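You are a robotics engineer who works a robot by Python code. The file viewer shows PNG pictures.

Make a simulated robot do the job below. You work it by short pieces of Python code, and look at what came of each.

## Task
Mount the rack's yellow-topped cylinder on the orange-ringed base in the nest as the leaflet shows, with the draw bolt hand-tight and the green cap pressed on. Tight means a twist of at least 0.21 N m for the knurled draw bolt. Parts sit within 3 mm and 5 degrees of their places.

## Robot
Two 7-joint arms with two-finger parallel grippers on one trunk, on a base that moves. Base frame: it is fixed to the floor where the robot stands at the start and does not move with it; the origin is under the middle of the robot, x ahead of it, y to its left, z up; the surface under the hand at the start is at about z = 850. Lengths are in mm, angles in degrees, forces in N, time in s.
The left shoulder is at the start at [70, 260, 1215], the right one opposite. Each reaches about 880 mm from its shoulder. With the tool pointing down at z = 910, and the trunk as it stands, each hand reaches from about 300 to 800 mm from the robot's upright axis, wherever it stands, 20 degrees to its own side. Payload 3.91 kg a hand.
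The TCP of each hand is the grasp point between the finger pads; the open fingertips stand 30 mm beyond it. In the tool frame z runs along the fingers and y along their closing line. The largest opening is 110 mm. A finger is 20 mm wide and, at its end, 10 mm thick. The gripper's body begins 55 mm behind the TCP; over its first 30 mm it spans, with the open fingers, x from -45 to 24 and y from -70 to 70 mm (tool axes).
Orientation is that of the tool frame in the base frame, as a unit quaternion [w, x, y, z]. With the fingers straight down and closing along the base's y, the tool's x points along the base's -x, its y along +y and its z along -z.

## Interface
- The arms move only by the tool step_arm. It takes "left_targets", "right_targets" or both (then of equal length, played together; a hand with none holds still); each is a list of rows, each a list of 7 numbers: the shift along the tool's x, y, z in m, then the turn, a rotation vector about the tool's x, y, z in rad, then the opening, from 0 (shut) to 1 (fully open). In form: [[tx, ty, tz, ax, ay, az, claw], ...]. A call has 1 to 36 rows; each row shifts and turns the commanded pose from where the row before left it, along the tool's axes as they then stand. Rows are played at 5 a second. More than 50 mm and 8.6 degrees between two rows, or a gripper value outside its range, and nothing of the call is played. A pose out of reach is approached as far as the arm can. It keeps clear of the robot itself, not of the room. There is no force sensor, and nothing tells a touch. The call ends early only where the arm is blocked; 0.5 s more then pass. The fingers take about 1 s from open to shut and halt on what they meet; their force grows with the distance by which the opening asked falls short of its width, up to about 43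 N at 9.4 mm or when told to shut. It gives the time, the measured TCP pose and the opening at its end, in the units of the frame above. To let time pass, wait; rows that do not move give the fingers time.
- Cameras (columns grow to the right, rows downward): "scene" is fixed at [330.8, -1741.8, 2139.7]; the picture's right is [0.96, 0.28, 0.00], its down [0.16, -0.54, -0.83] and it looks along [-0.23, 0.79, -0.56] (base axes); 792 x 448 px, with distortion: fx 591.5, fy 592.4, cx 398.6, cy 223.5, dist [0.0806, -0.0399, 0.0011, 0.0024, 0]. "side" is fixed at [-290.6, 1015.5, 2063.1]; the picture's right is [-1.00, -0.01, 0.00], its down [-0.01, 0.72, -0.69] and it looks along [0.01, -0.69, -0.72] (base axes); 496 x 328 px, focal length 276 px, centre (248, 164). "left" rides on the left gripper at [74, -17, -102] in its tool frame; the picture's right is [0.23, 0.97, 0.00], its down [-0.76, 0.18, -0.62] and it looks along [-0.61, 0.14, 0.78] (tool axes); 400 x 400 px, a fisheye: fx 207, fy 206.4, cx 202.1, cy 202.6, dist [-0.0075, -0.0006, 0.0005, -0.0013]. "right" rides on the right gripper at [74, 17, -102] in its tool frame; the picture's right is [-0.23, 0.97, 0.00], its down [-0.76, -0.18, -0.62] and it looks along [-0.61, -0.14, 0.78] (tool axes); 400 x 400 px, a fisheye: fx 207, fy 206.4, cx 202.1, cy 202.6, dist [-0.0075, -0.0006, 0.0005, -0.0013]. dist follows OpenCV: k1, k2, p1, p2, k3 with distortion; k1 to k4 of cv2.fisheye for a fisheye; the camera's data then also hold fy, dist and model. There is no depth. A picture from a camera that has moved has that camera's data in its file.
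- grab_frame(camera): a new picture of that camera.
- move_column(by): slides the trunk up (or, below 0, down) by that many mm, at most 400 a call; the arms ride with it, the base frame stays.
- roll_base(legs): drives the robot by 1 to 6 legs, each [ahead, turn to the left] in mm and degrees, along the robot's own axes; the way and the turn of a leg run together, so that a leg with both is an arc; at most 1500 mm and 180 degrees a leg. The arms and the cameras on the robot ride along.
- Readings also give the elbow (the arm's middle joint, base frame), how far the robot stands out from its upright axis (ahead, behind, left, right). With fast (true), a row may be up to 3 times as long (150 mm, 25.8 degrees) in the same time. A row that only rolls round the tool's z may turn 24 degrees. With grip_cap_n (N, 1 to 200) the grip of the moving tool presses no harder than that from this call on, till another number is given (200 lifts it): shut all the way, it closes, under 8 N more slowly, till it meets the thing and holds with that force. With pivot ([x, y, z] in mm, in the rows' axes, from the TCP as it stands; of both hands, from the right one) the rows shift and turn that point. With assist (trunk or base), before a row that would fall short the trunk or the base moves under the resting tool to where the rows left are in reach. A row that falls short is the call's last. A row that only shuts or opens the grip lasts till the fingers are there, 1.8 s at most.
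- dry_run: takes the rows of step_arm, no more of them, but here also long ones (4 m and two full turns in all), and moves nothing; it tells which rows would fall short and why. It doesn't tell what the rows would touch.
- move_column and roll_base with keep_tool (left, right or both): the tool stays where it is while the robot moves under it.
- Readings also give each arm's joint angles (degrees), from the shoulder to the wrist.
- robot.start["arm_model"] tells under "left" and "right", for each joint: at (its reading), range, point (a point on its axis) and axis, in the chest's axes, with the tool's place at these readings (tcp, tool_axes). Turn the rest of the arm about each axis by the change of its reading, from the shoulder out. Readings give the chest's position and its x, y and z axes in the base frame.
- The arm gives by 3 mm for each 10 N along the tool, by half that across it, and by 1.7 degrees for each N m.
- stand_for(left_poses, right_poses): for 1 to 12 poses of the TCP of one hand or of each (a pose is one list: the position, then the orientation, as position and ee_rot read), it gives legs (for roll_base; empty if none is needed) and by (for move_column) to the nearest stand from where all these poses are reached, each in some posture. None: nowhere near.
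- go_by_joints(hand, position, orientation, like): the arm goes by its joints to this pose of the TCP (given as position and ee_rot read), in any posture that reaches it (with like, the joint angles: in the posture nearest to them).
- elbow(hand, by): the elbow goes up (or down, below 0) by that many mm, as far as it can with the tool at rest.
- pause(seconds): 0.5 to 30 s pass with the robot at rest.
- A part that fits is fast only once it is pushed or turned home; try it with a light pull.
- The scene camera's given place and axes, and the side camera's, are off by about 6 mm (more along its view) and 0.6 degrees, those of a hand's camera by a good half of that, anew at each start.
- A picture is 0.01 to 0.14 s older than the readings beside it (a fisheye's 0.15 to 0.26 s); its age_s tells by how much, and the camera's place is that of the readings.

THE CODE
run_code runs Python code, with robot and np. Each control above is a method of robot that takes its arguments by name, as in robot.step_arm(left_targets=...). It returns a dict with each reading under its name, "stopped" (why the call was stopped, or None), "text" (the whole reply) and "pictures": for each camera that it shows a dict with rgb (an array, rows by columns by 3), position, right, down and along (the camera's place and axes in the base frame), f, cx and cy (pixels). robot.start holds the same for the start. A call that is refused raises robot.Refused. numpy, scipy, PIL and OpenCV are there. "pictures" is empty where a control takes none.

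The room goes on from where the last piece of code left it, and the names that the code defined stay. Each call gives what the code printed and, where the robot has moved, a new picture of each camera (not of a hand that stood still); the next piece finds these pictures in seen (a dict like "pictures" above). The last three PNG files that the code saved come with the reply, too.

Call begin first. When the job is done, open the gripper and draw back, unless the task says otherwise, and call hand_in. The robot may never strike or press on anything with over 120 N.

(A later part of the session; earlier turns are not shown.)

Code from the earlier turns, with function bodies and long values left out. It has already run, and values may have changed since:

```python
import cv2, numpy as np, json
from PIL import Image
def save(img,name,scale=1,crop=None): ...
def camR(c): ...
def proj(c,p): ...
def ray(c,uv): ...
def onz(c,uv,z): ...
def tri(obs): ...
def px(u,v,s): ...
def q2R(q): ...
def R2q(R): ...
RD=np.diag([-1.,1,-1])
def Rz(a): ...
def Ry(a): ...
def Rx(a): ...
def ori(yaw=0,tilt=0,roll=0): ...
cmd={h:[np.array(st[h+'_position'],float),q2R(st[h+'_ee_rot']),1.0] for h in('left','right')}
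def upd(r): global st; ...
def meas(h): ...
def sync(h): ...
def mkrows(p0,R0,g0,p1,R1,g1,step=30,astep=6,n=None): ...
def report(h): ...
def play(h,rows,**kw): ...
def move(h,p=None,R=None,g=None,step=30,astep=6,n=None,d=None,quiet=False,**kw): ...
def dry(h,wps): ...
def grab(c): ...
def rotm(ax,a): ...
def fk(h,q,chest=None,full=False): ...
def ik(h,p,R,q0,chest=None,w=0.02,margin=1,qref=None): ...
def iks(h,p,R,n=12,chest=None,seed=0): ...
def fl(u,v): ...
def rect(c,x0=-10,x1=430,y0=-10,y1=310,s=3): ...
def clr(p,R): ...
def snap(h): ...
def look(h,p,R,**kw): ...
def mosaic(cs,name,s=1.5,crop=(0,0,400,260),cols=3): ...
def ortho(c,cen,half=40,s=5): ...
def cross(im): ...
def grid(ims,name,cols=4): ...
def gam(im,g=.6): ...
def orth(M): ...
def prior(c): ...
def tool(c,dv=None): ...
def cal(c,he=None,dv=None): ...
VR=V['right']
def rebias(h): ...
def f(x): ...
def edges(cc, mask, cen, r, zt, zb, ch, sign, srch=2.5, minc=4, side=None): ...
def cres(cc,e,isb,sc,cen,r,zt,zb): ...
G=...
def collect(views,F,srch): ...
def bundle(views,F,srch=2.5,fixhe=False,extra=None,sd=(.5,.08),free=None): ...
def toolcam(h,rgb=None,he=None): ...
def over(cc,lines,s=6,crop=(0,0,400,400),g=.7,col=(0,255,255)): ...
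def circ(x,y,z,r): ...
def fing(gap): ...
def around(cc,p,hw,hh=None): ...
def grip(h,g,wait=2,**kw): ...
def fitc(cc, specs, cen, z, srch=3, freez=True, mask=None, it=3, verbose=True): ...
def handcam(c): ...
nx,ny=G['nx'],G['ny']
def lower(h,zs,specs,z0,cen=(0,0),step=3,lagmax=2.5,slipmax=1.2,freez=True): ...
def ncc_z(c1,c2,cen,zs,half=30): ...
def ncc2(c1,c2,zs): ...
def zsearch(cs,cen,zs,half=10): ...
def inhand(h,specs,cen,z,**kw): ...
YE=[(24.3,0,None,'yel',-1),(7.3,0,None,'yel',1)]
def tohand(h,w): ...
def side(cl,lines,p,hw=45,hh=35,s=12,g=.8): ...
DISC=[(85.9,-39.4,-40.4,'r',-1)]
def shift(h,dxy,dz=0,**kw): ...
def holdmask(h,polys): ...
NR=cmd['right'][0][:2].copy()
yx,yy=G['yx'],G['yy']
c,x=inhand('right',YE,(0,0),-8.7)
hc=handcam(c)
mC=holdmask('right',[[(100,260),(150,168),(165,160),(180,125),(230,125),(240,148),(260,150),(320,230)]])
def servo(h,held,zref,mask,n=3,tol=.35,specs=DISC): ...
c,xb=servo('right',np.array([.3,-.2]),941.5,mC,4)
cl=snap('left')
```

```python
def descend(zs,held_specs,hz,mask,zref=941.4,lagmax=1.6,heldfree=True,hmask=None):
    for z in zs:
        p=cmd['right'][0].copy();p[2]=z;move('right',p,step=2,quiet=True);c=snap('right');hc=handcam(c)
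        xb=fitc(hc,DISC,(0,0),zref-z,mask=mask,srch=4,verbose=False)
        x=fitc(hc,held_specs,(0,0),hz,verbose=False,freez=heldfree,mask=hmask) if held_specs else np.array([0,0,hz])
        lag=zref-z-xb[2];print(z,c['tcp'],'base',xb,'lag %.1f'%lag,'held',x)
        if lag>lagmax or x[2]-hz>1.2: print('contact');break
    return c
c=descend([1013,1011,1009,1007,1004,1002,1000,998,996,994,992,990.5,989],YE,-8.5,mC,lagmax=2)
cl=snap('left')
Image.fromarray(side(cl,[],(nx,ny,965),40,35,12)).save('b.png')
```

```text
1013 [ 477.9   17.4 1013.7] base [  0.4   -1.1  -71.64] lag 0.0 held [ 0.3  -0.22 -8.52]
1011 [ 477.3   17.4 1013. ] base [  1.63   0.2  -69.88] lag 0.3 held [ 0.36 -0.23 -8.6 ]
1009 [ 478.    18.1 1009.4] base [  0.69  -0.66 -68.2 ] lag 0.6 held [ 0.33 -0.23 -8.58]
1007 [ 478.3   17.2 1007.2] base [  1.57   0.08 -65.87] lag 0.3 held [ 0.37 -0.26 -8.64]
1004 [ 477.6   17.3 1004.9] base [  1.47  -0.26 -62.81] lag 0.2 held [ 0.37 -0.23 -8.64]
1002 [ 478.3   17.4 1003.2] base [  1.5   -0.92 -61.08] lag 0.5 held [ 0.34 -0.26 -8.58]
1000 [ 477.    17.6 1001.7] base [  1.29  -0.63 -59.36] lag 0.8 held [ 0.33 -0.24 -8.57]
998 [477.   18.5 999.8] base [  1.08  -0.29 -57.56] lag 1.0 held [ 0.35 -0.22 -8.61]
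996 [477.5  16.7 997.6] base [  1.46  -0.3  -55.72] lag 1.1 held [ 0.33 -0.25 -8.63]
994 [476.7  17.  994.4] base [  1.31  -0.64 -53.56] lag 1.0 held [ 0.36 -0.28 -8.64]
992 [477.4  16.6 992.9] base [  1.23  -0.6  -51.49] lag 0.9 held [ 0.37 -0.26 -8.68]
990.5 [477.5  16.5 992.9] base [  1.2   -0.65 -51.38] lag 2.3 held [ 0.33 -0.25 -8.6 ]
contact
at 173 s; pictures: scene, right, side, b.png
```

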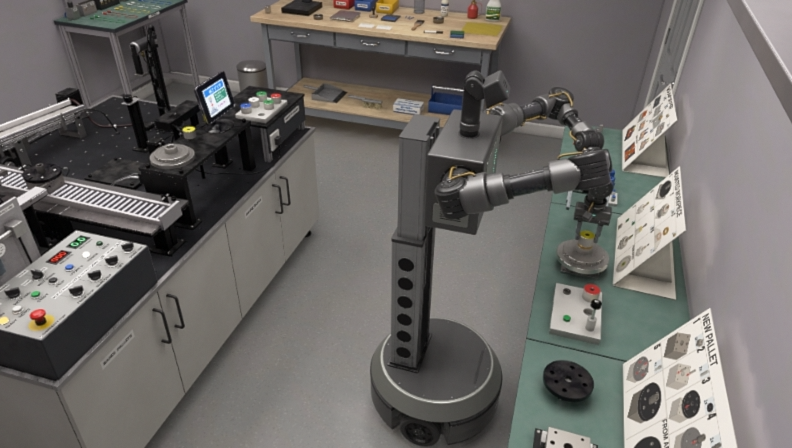

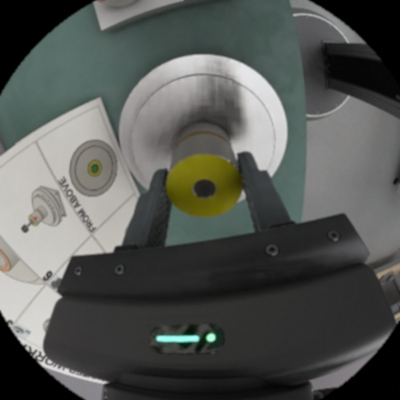

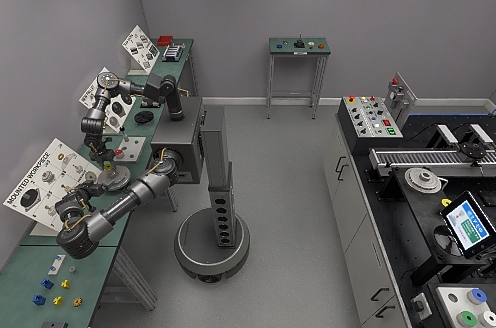

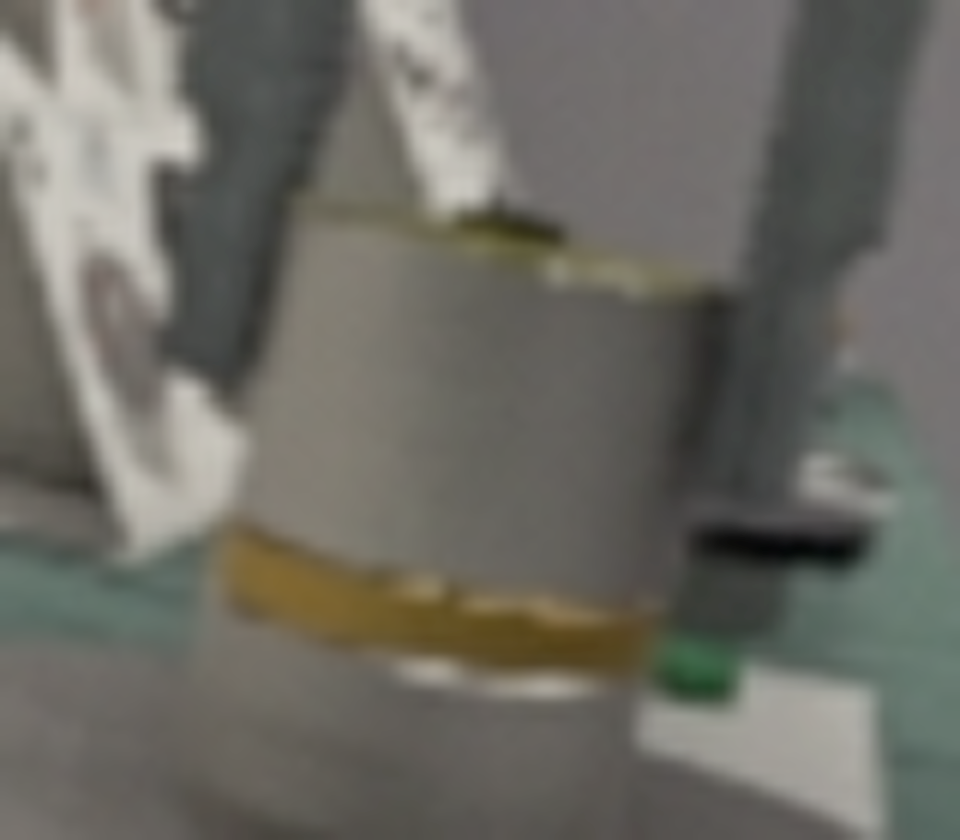

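```python
move('right',d=(0,0,2.5))
c,xb=servo('right',np.array([.35,-.35]),940.8,mC,4,tol=.3)
c=descend([992,991],YE,-8.6,mC,lagmax=1.5)
grip('right',70/110)
move('right',d=(0,0,50),step=10)
c=snap('right');hc=handcam(c);z=cmd['right'][0][2]
xb=fitc(hc,DISC,(0,0),941.3-z,mask=mC,srch=4);x=fitc(hc,YE,(0,0),984-z);print(prior(c)[0],prior(c)[0]+prior(c)[1]@RD@x,prior(c)[0]+prior(c)[1]@RD@xb)
cl=snap('left')
Image.fromarray(side(cl,[],(nx,ny,965),40,35,12)).save('b.png')
```

```text
right t 173.5 pos [477.9  16.4 992.9] err [-0.14  0.04 -0.1 ] rot err [0.08 0.08 0.  ] gap 49.3 J [111.7, -4.1, -112.6, 95.0, -64.0, 19.6, 99.4] stop None
fit [  1.4   -0.33 -51.7 ] n [50] mad 0.11 
fit [  0.55  -0.23 -51.9 ] n [51] mad 0.12 
992 [476.6  18.8 993.1] base [  0.48  -0.22 -51.94] lag 1.3 held [ 0.35 -0.28 -8.65]
991 [476.7  18.8 992.8] base [  0.29  -0.06 -51.55] lag 1.9 held [ 0.39 -0.33 -8.74]
contact
right t 177.8 pos [475.9  17.4 991.6] err [-2.13  0.2   0.6 ] rot err [-0.08 -0.08 -0.08] gap 70.0 J [111.5, -4.5, -112.6, 94.7, -64.1, 19.4, 99.5] stop None
right t 179.3 pos [ 477.    15.9 1041.1] err [-1.03 -1.3   0.1 ] rot err [-0.08 -0.08 -0.08] gap 70.0 J [116.4, -3.3, -109.4, 94.6, -67.0, 24.6, 98.5] stop None
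fit [  1.35  -0.49 -99.37] n [60] mad 0.0 
fit [  2.02  -0.68 -58.77] n [90, 35] mad 0.13 
[ 477.28   16.22 1040.91] [477.95  18.19 982.14] [477.76  17.48 941.53]
at 180 s; pictures: scene, right, side, b.png
```

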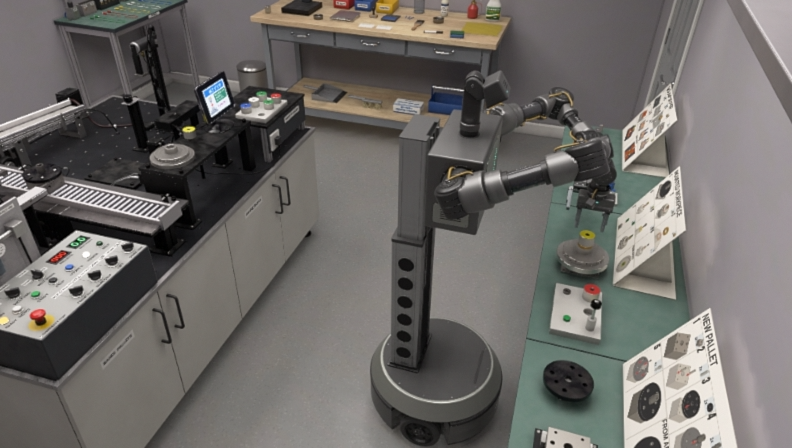

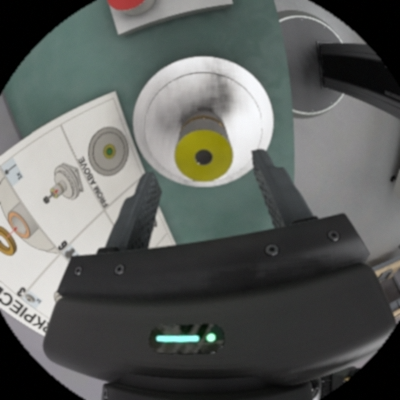

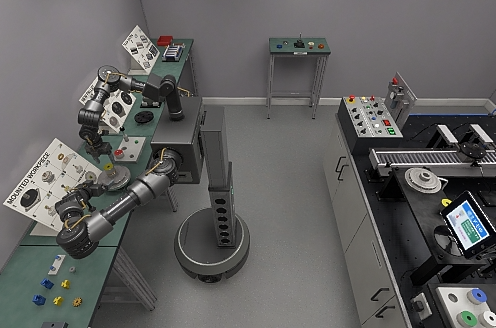

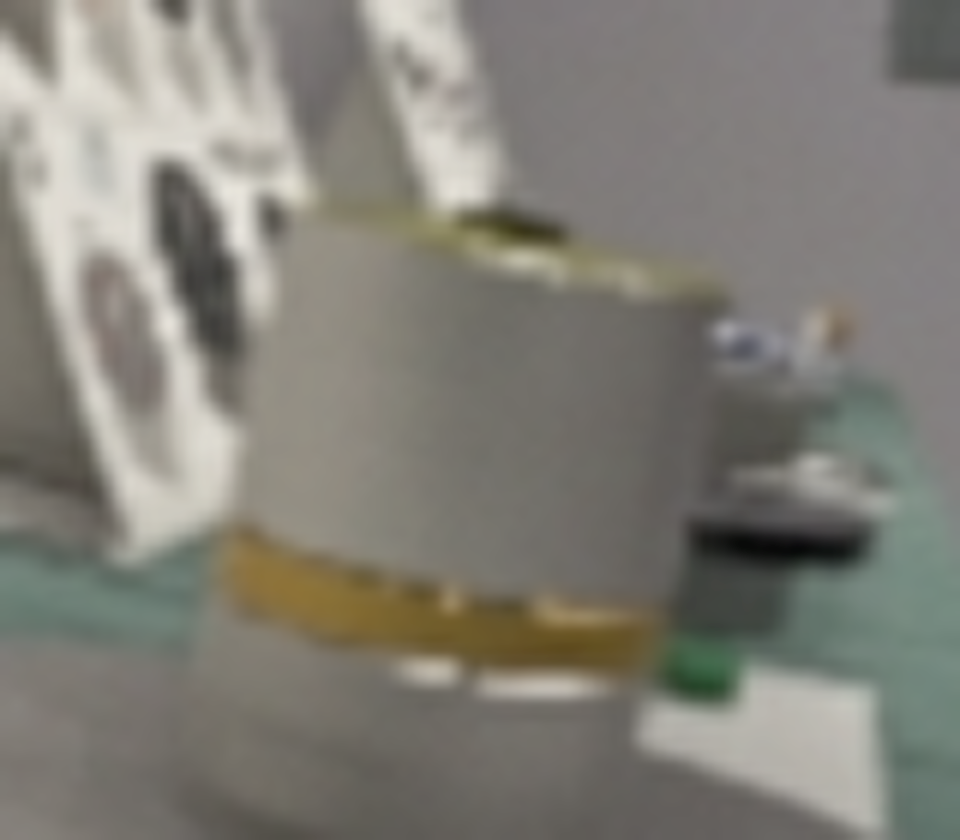

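```python
ux,uy=G['ux'],G['uy']
move('right',(ux,uy,1041),g=44/110)
move('right',(ux,uy,930),step=22)
BU=[(4.8,0,None,'lum',1)]
c,x=inhand('right',BU,(0,0),881.3-930,freez=False)
shift('right',x[:2],-20,step=7)
c,x=inhand('right',BU,(0,0),881.3-910,freez=False)
Image.fromarray(np.hstack([over(handcam(c),[circ(*x,4.8),circ(*x,12),circ(*x[:2],x[2]-7.5,12)],9,(160,125,250,215),g=.9),over(handcam(c),[],9,(160,125,250,215),g=.9)])).save('a.png')
```

```text
right t 182.3 pos [ 440.1 -167.2 1041. ] err [-1.8   2.47  0.  ] rot err [ 0.16 -0.16 -0.08] gap 44.0 J [119.5, 24.6, -112.4, 123.1, -67.4, 17.1, 96.8] stop None
right t 184.0 pos [ 440.7 -169.4  930.5] err [-1.2   0.27  0.5 ] rot err [ 0.16 -0.   -0.08] gap 44.0 J [106.3, 22.2, -119.3, 120.3, -62.7, 1.9, 94.7] stop None
fit [ -0.8   -1.22 -48.7 ] n [15] mad 0.07 dr 0.95
   tool [ 441.3  -169.81  930.16] world [ 442.48 -170.57  881.46]
right t 186.1 pos [ 444.3 -171.3  910.6] err [ 1.18 -0.82  0.6 ] rot err [ 0.16 -0.   -0.08] gap 44.0 J [103.7, 22.2, -120.2, 118.7, -62.1, -0.4, 93.2] stop None
fit [  1.45   0.79 -28.7 ] n [14] mad 0.12 dr 0.90
   tool [ 443.19 -171.09  910.23] world [ 442.4  -169.59  881.53]
at 187 s; pictures: scene, right, side, a.png
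```

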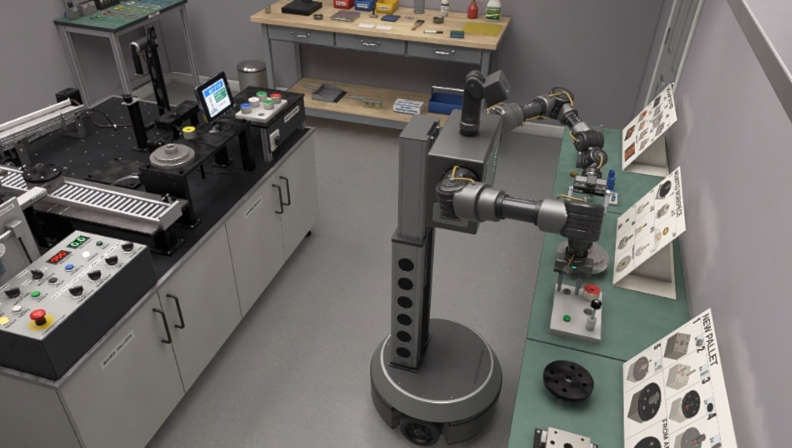

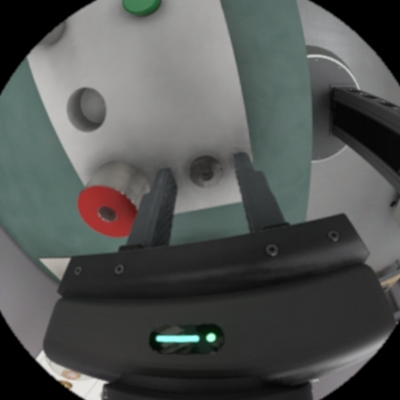

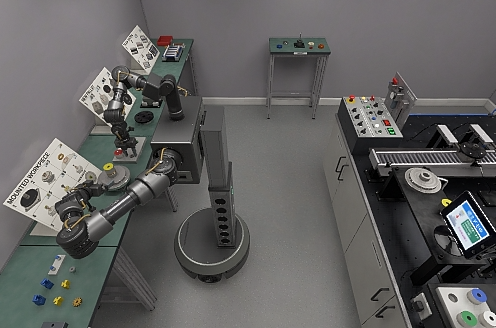

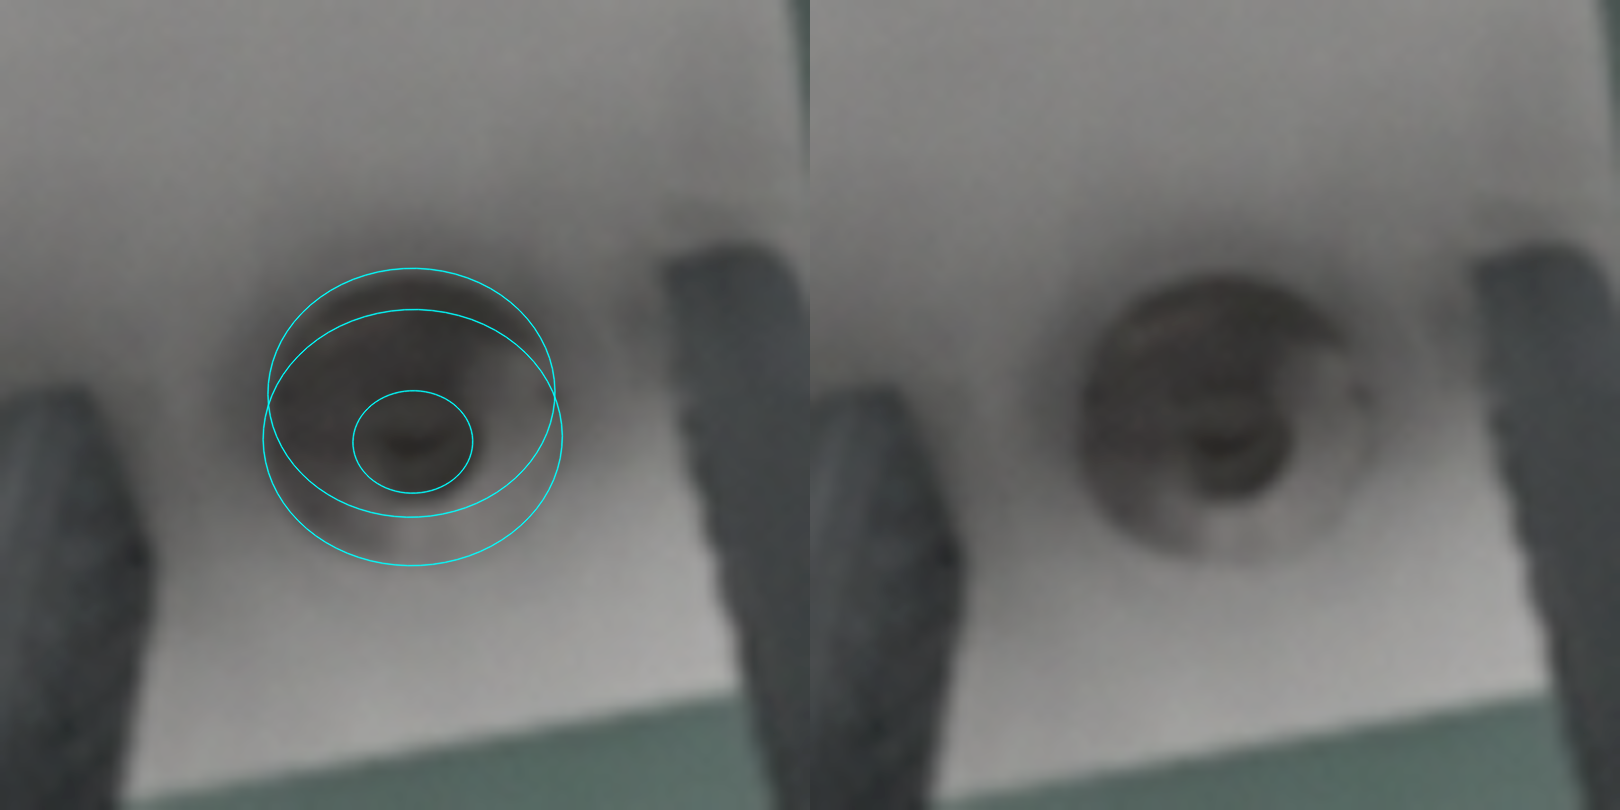

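```python
shift('right',(1.6,.8),-5,step=3)
c=snap('right');x=np.array([0,0,-23.7]);a=over(handcam(c),[circ(*x,5.2),circ(*x,12),circ(*x[:2],x[2]-7.5,12)],8,(165,130,245,210),g=.8)
grip('right',0,grip_cap_n=25)
c=snap('right');b=over(handcam(c),[circ(*x,5.2),circ(*x,12),circ(*x[:2],x[2]-7.5,12)],8,(165,130,245,210),g=.8)
Image.fromarray(np.hstack([a,b])).save('a.png')
```

```text
right t 187.4 pos [ 442.6 -168.8  904.9] err [ 0.28  0.08 -0.1 ] rot err [ 0.16 -0.   -0.08] gap 44.0 J [103.0, 21.7, -120.3, 118.4, -62.0, -0.9, 93.3] stop None
right t 189.2 pos [ 442.2 -168.7  904.8] err [-0.12  0.18 -0.2 ] rot err [ 0.16 -0.   -0.08] gap 23.1 J [103.0, 21.7, -120.3, 118.4, -62.0, -0.9, 93.3] stop None
at 190 s; pictures: scene, right, side, a.png
```

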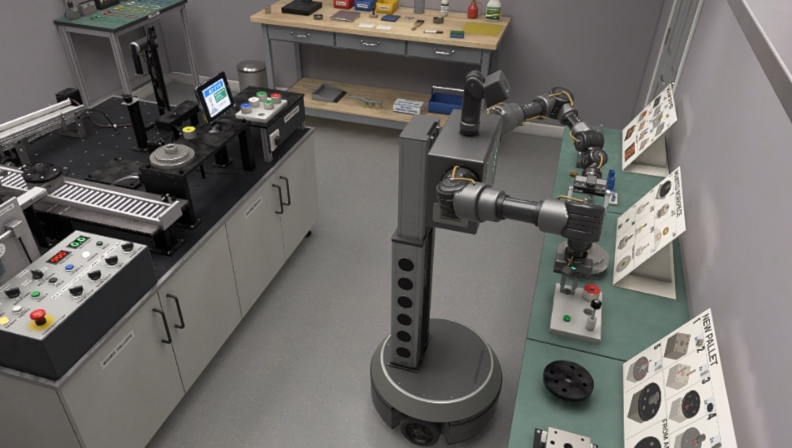

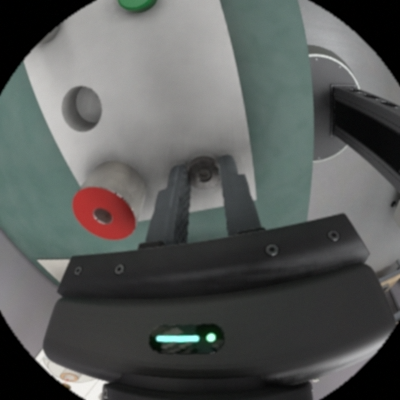

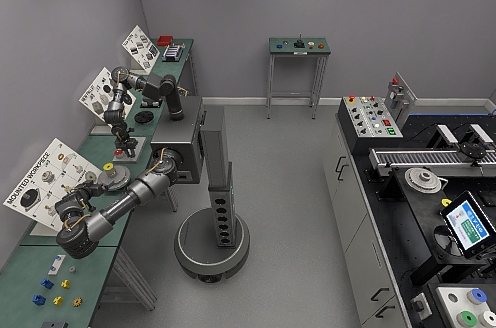

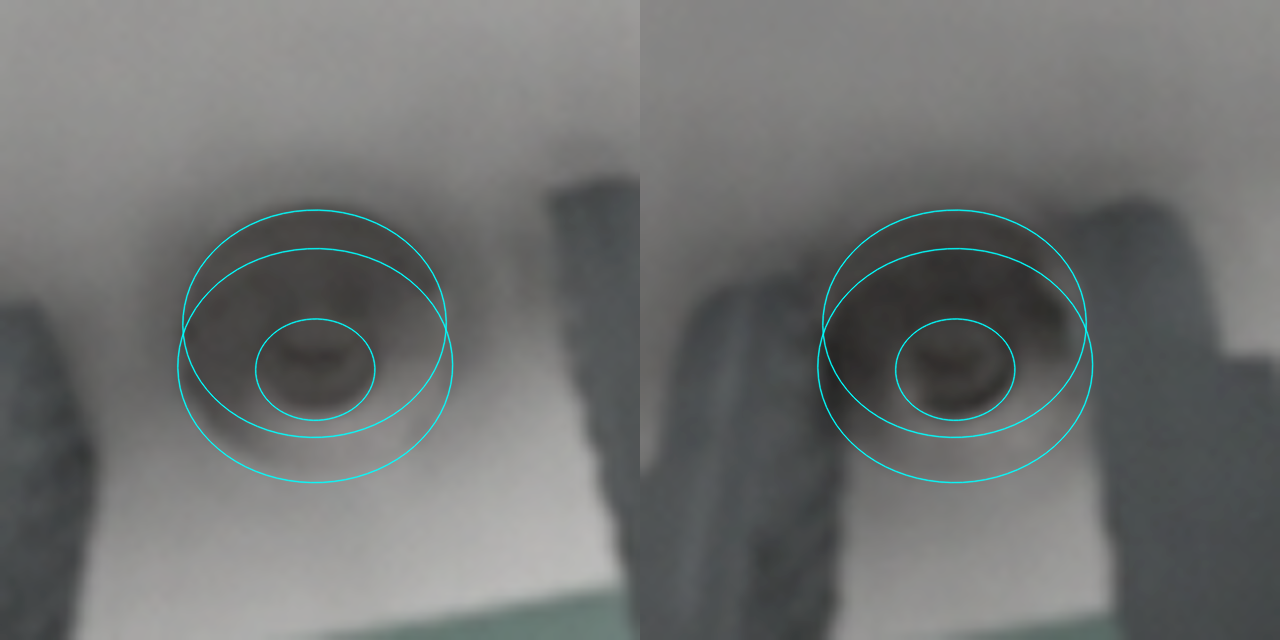

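```python
move('right',d=(0,0,30),step=5)
move('right',d=(0,0,1055-935),step=25)
move('right',(477.8,17.8,1055),step=25)
c=snap('right');hc=handcam(c)
xy=fitc(hc,YE[:1],(0,0),983.3-1055,mask=holdmask('right',[[(100,260),(160,160),(185,150),(225,150),(240,148),(260,150),(320,230)]]))
x=np.array([-.3,-.1,-23.7])
Image.fromarray(np.hstack([over(hc,[circ(*x,5.2),circ(*x,11.6),circ(*x[:2],x[2]-7.5,11.6),circ(*xy,24.3),circ(*xy,7.3)],8,(160,110,250,210),g=.8),over(hc,[],8,(160,110,250,210),g=.8)])).save('a.png')
cl=snap('left')
Image.fromarray(side(cl,[circ(nx,ny,984,24.5),circ(nx,ny,1055-23.7,11.6),circ(nx,ny,1055-31.2,11.6),circ(nx,ny,1055-47,6.5)],(nx,ny,1005),35,35,14)).save('b.png')
```

```text
right t 191.3 pos [ 441.2 -168.8  936.7] err [-1.12  0.08  1.7 ] rot err [ 0.16 -0.   -0.08] gap 23.1 J [106.6, 22.6, -118.2, 120.3, -63.7, 2.7, 94.7] stop None
right t 192.8 pos [ 443.5 -168.7 1056.8] err [1.18 0.18 1.8 ] rot err [ 0.16 -0.   -0.08] gap 23.1 J [121.8, 24.6, -112.6, 122.2, -67.3, 19.9, 96.0] stop None
right t 195.1 pos [ 476.5   17.3 1056.9] err [-1.3 -0.5  1.9] rot err [ 0.16 -0.   -0.08] gap 23.1 J [118.5, -3.4, -109.4, 94.7, -66.4, 26.6, 99.0] stop None
fit [  0.44  -2.62 -75.42] n [49] mad 0.12
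at 196 s; pictures: scene, right, side, a.png, b.png
```

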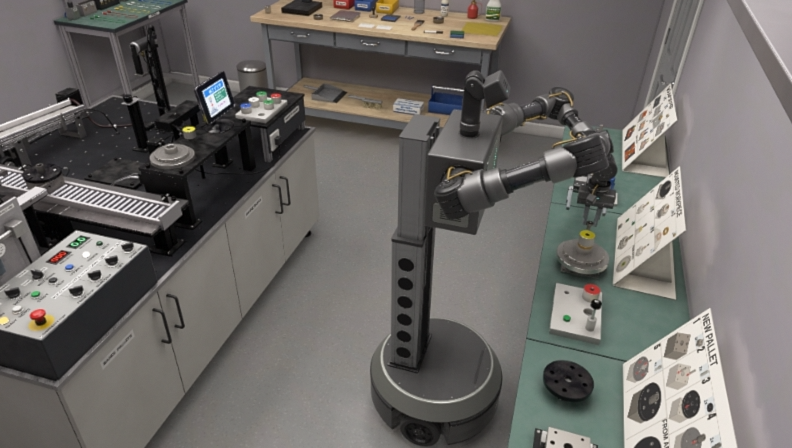

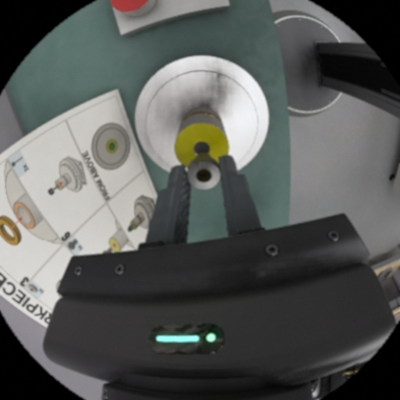

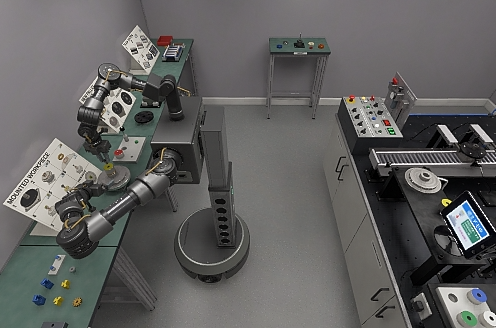

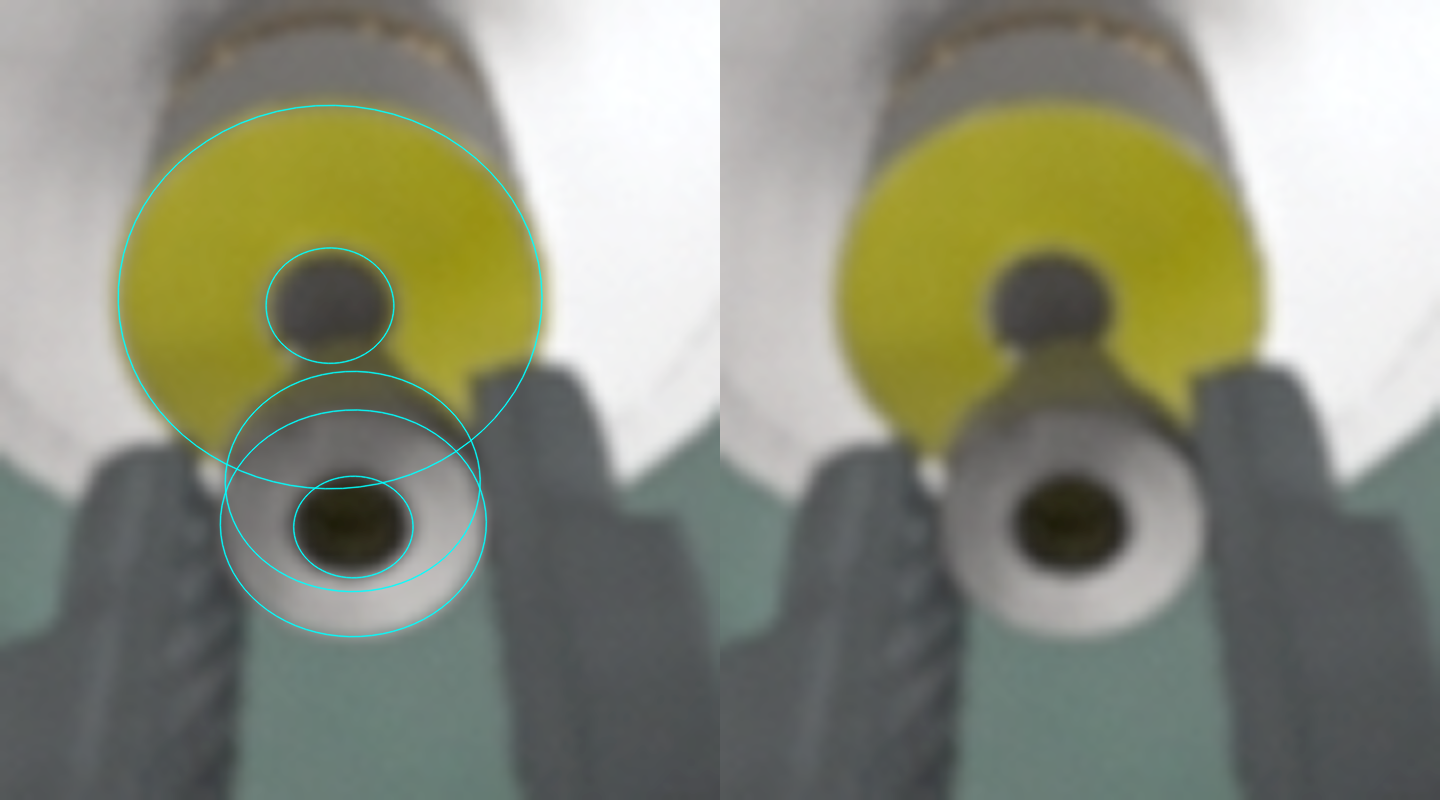

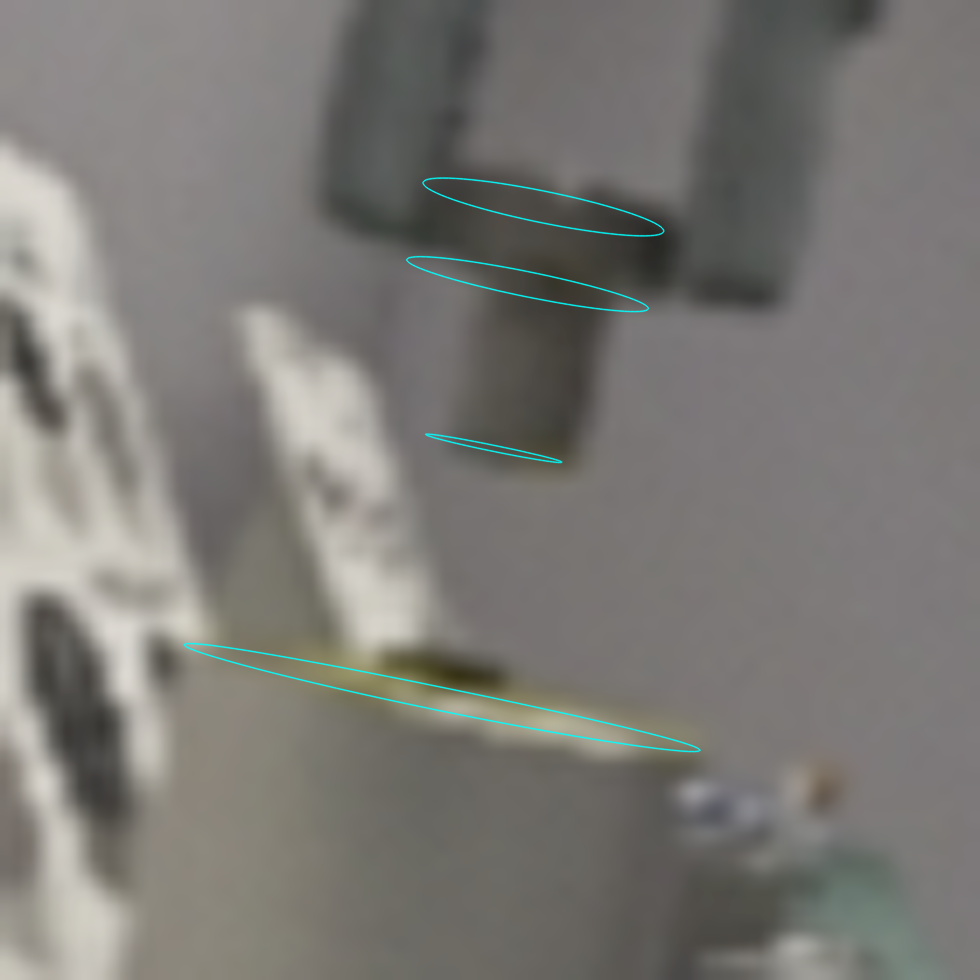

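```python
xh=fitc(hc,[(5.2,0,None,'lum',1)],(-.3,-.1),-23.7,freez=False)
mB=holdmask('right',[[(100,260),(150,175),(168,160),(190,157),(218,150),(240,148),(260,150),(320,230)]])
def seeY(mask=mB,c=None,v=True):
    c=c or snap('right');hc=handcam(c);z=cmd['right'][0][2]
    xb=fitc(hc,DISC,(0,0),940.8-z,mask=mask,srch=4,verbose=False)
    xy=fitc(hc,YE[:1],xb[:2],xb[2]+42.9,mask=mask,freez=False,verbose=False)
    if v: print('z',z,'tcp',c['tcp'],'base',xb,'yellow',xy,'lag %.1f'%(940.8-z-xb[2]))
    return c,xy,xb
def servoY(held,n=4,tol=.3,mask=mB):
    for i in range(n):
        c,xy,xb=seeY(mask);e=xy[:2]-held
        if np.linalg.norm(e)<tol: break
        shift('right',e*.8,0,quiet=True)
    return c,xy
c,xy,xb=seeY(c=c)
shift('right',(xy[:2]-xh[:2])*.7,-17,step=6)
c,xy=servoY(xh[:2]);hc=handcam(c)
x=xh
Image.fromarray(np.hstack([over(hc,[circ(*x,5.2),circ(*x,11.6),circ(*x[:2],x[2]-26,6.2),circ(*xy,24.3),circ(*xy,7.3)],8,(160,110,250,210),g=.8),over(hc,[],8,(160,110,250,210),g=.8)])).save('a.png')
cl=snap('left')
Image.fromarray(side(cl,[],(nx,ny,995),35,30,14)).save('b.png')
```

```text
fit [ -0.43  -0.25 -23.7 ] n [31] mad 0.03 dr -0.08
z 1055.0 tcp [ 476.1   17.4 1057. ] base [  -0.64   -2.26 -114.62] yellow [ -1.12  -2.25 -71.72] lag 0.4
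right t 197.0 pos [ 477.9   18.2 1039.3] err [-1.3   0.88  1.3 ] rot err [ 0.16 -0.   -0.08] gap 23.1 J [116.6, -3.7, -110.3, 94.5, -65.8, 24.8, 98.8] stop None
z 1038.0 tcp [ 477.9   18.1 1039.5] base [ -0.05   0.43 -97.53] yellow [ -0.79   0.48 -54.63] lag 0.3
z 1038.0 tcp [ 477.3   17.9 1040. ] base [ -0.    -0.27 -97.47] yellow [ -0.52  -0.19 -54.57] lag 0.3
at 199 s; pictures: scene, right, side, a.png, b.png
```

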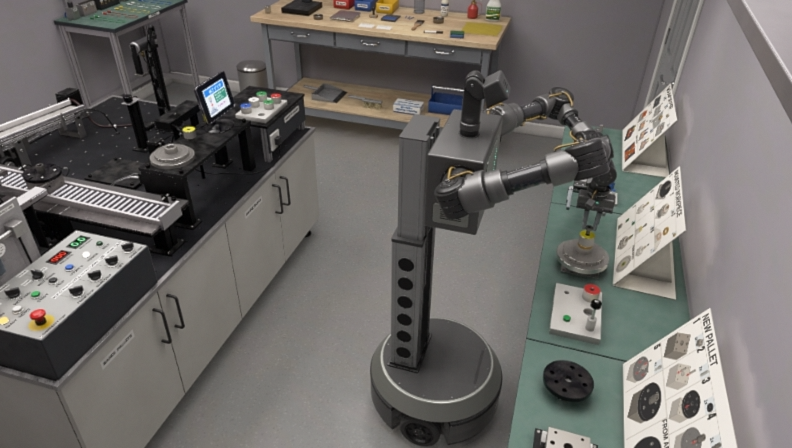

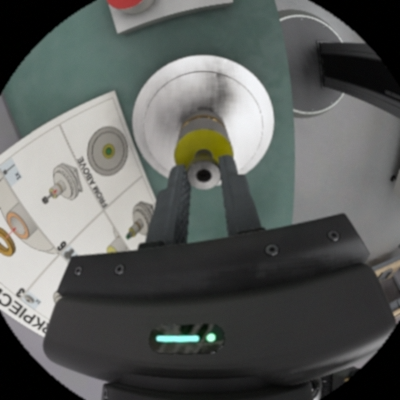

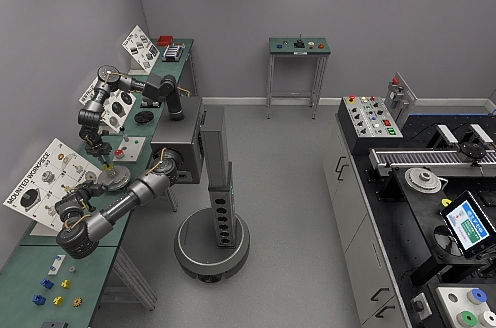

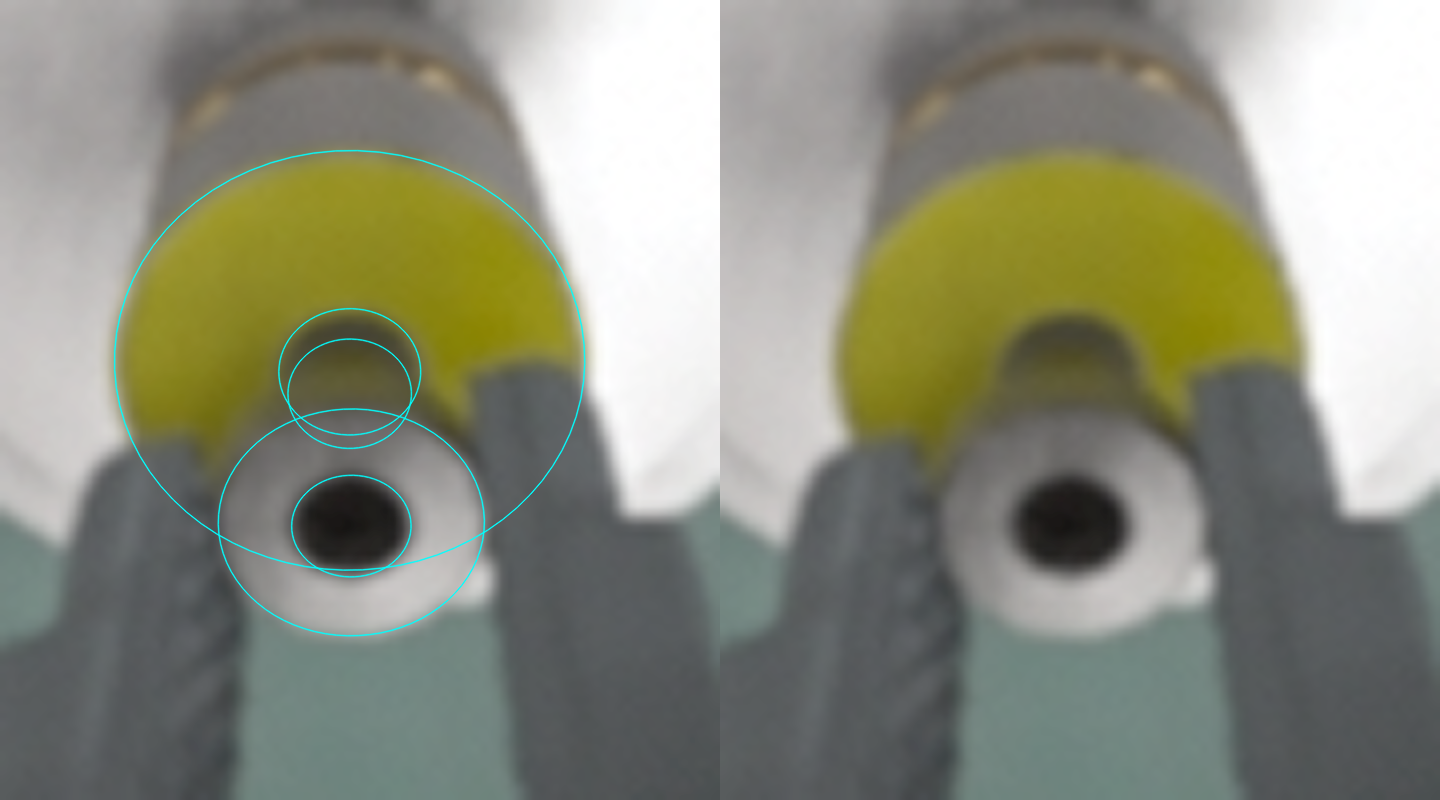

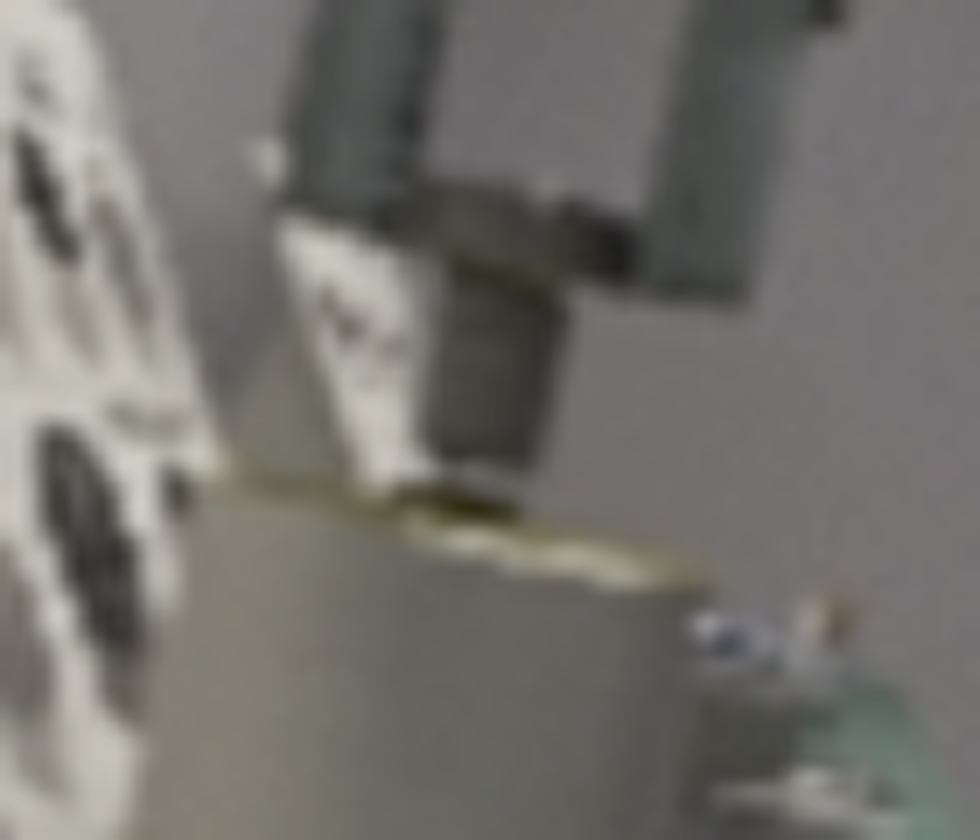

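```python
for z in(1035.5,1034,1032.5,1031,1029,1026,1023,1020,1017,1015,1014,1013,1012):
    p=cmd['right'][0].copy();p[2]=z;move('right',p,step=1.5,quiet=True)
    c,xy,xb=seeY();x=fitc(handcam(c),[(5.2,0,None,'lum',1)],xh[:2],-23.7,freez=False,verbose=False);print('     held',x)
    if 940.8-z-xb[2]>1.8 or np.linalg.norm(x-xh)>.7: print('contact');break
    e=xy[:2]-xh[:2]
    if z>1033 and np.linalg.norm(e)>.3: shift('right',e*.7,0,quiet=True)
cl=snap('left')
Image.fromarray(side(cl,[],(nx,ny,990),35,30,14)).save('b.png')
```

```text
z 1035.5 tcp [ 478.2   17.4 1037.9] base [  0.94   0.23 -94.76] yellow [  0.12   0.32 -51.86] lag 0.1
     held [ -0.42  -0.29 -23.7 ]
z 1034.0 tcp [ 477.8   17.9 1035.1] base [  0.34  -0.23 -92.76] yellow [ -0.27  -0.13 -49.86] lag -0.4
     held [ -0.42  -0.27 -23.7 ]
z 1032.5 tcp [ 477.3   18.  1032.1] base [  0.13  -0.03 -91.35] yellow [ -0.52   0.01 -48.45] lag -0.4
     held [ -0.4   -0.26 -23.7 ]
z 1031.0 tcp [ 476.9   16.9 1031.4] base [ -0.02  -0.62 -89.13] yellow [ -0.95  -0.38 -46.23] lag -1.1
     held [ -0.41  -0.27 -23.7 ]
z 1029.0 tcp [ 478.2   18.3 1029.2] base [ -0.19  -0.43 -87.92] yellow [ -1.28  -0.11 -45.02] lag -0.3
     held [ -0.4   -0.25 -23.7 ]
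z 1026.0 tcp [ 476.5   18.  1027.5] base [  0.05  -0.64 -84.91] yellow [ -1.26  -0.61 -42.01] lag -0.3
     held [ -0.42  -0.27 -23.7 ]
z 1023.0 tcp [ 478.5   18.5 1024.4] base [ -0.16  -0.46 -82.35] yellow [ -1.51  -0.43 -39.45] lag 0.2
     held [ -0.41  -0.27 -23.7 ]
z 1020.0 tcp [ 479.3   16.7 1021.1] base [  0.29  -0.   -78.83] yellow [ -1.05   0.05 -35.93] lag -0.4
     held [ -0.39  -0.27 -23.7 ]
z 1017.0 tcp [ 478.6   17.7 1017.9] base [  0.11   0.23 -76.03] yellow [ -1.57   0.3  -33.13] lag -0.2
     held [ -0.41  -0.25 -23.7 ]
z 1015.0 tcp [ 477.1   19.  1016.7] base [ -0.    -0.17 -74.19] yellow [ -1.46  -0.21 -31.29] lag -0.0
     held [ -0.38  -0.24 -23.7 ]
z 1014.0 tcp [ 477.3   19.2 1016.5] base [ -0.17   0.03 -74.08] yellow [ -1.66  -0.08 -31.18] lag 0.9
     held [ -0.43  -0.28 -23.7 ]
z 1013.0 tcp [ 477.1   19.2 1016.5] base [ -0.21   0.08 -73.98] yellow [ -1.84  -0.12 -31.08] lag 1.8
     held [ -0.38  -0.28 -23.7 ]
z 1012.0 tcp [ 477.1   19.2 1016.5] base [ -0.21   0.06 -74.05] yellow [ -1.76  -0.13 -31.15] lag 2.9
     held [ -0.38  -0.29 -23.7 ]
contact
at 214 s; pictures: scene, right, side, b.png
```

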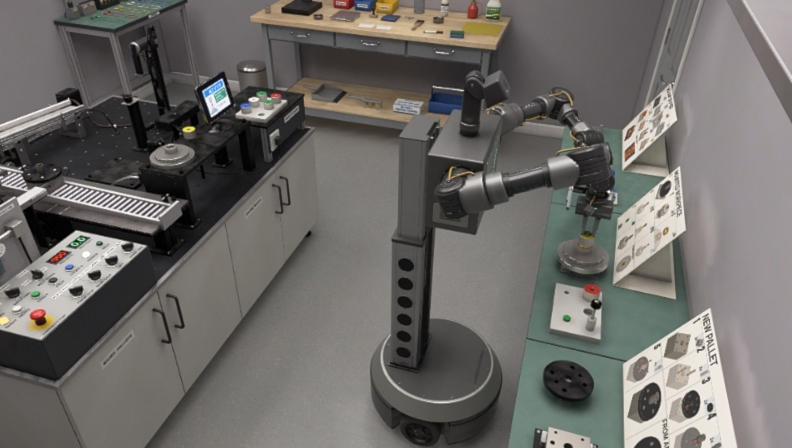

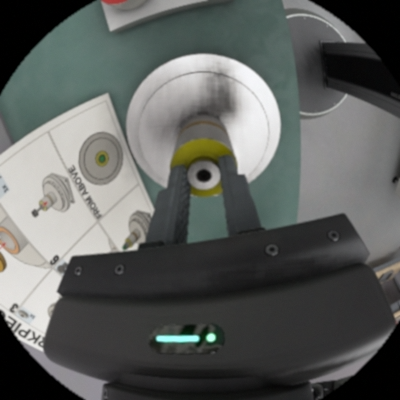

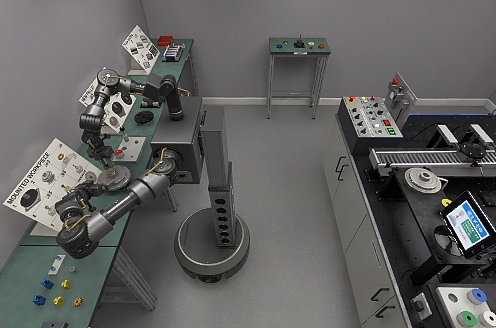

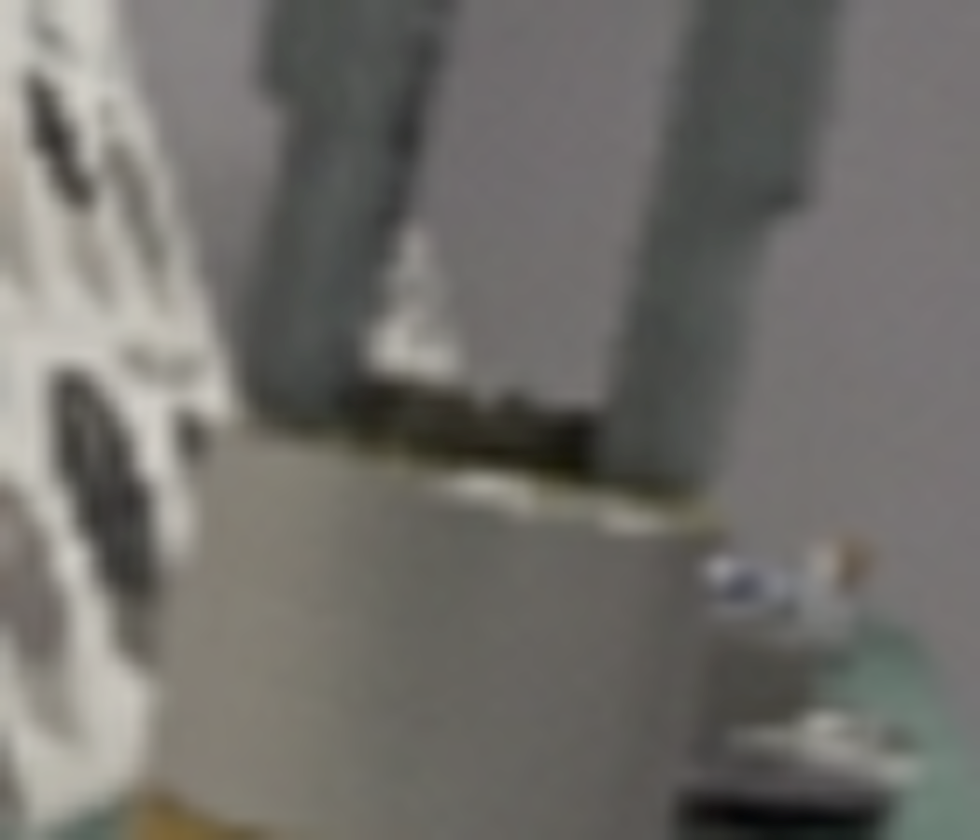

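```python
move('right',d=(0,0,2.5))
grip('right',48/110)
move('right',d=(0,0,40),step=10)
mB2=holdmask('right',[[(100,260),(150,175),(175,160),(180,260)],[(225,260),(228,150),(260,150),(320,230)]])
c,xy,xb=seeY(mB2);hc=handcam(c)
xu=fitc(hc,[(5.2,0,None,'lum',1)],xy[:2],xy[2]+7.5,freez=False)
Image.fromarray(over(hc,[circ(*xu,5.2),circ(*xu,11.6),circ(*xy,24.3)],8,(160,110,250,200),g=.8)).save('a.png')
sx,sy=518,-316
move('right',d=(0,0,15))
move('right',(sx,sy,1070),g=1,step=25)
V3=[look('right',(sx,sy,1040),ori(90))]
V3.append(look('right',(sx,sy,1040),ori(170),astep=8))
V3.append(look('right',(sx,sy,1040),ori(20),astep=8))
V3.append(look('right',(sx-10,sy+15,1040),ori(20,20),astep=8))
ims=[]
for k in V3+[VR[1],VR[3]]:
    cc=cal(k);ims.append(over(cc,[circ(sx,sy,984,6),circ(sx,sy,976,14),circ(sx,sy,958,14),circ(sx,sy,915,12)],6,around(cc,(sx,sy,955),42),g=.55))
grid(ims,'b.png',3)
```

```text
right t 214.6 pos [ 477.1   19.2 1016.5] err [-1.12  1.78  2.  ] rot err [ 0.    0.   -0.16] gap 23.1 J [113.9, -4.0, -111.2, 94.7, -65.1, 22.0, 99.1] stop None
right t 215.6 pos [ 477.3   19.5 1016.4] err [-0.92  2.08  1.9 ] rot err [ 0.    0.   -0.16] gap 48.1 J [113.9, -4.0, -111.2, 94.6, -65.2, 22.0, 99.1] stop None
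right t 217.0 pos [ 477.6   17.  1054.7] err [-0.62 -0.42  0.2 ] rot err [ 0.08 -0.08 -0.16] gap 48.1 J [117.7, -3.2, -108.7, 94.2, -67.5, 26.2, 98.2] stop None
z 1054.5 tcp [ 477.6   17.  1054.5] base [   0.22   -0.4  -113.39] yellow [ -0.83  -0.37 -70.49] lag -0.3
fit [  0.35  -0.62 -62.99] n [25] mad 0.22 dr -0.42
right t 218.2 pos [ 477.5   17.2 1070.8] err [-0.72 -0.22  1.3 ] rot err [ 0.    0.   -0.16] gap 48.1 J [119.2, -3.1, -107.9, 93.6, -68.4, 27.9, 97.6] stop None
right t 221.4 pos [ 516.7 -316.2 1071.9] err [-1.3 -0.2  1.9] rot err [ 0.24 -0.08  0.  ] gap 109.8 J [126.1, 37.6, -125.3, 104.9, -71.5, 24.1, 62.5] stop None
right t 222.2 pos [ 516.1 -316.4 1042.4] err [-1.9 -0.4  2.4] rot err [ 0.08 -0.08 -0.16] gap 109.8 J [122.6, 38.1, -125.4, 105.8, -69.6, 20.4, 63.5] stop None
right t 225.3 pos [ 515.8 -315.8 1041.2] err [-2.2  0.2  1.2] rot err [-0.09  0.24  0.13] gap 109.8 J [124.3, 36.9, -129.0, 106.1, -66.7, 21.4, -15.8] stop None
right t 230.0 pos [ 515.6 -316.  1041.4] err [-2.4  0.   1.4] rot err [-0.11 -0.02 -0.08] gap 109.8 J [121.0, 38.8, -122.5, 105.6, -72.1, 19.6, 133.1] stop None
right t 231.6 pos [ 506.7 -302.  1041.2] err [-1.3 -1.   1.2] rot err [ 0.11 -0.09  0.01] gap 109.8 J [121.6, 49.5, -119.2, 123.5, -62.8, -1.5, 142.0] stop None
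at 232 s; pictures: scene, right, side, a.png, b.png
```

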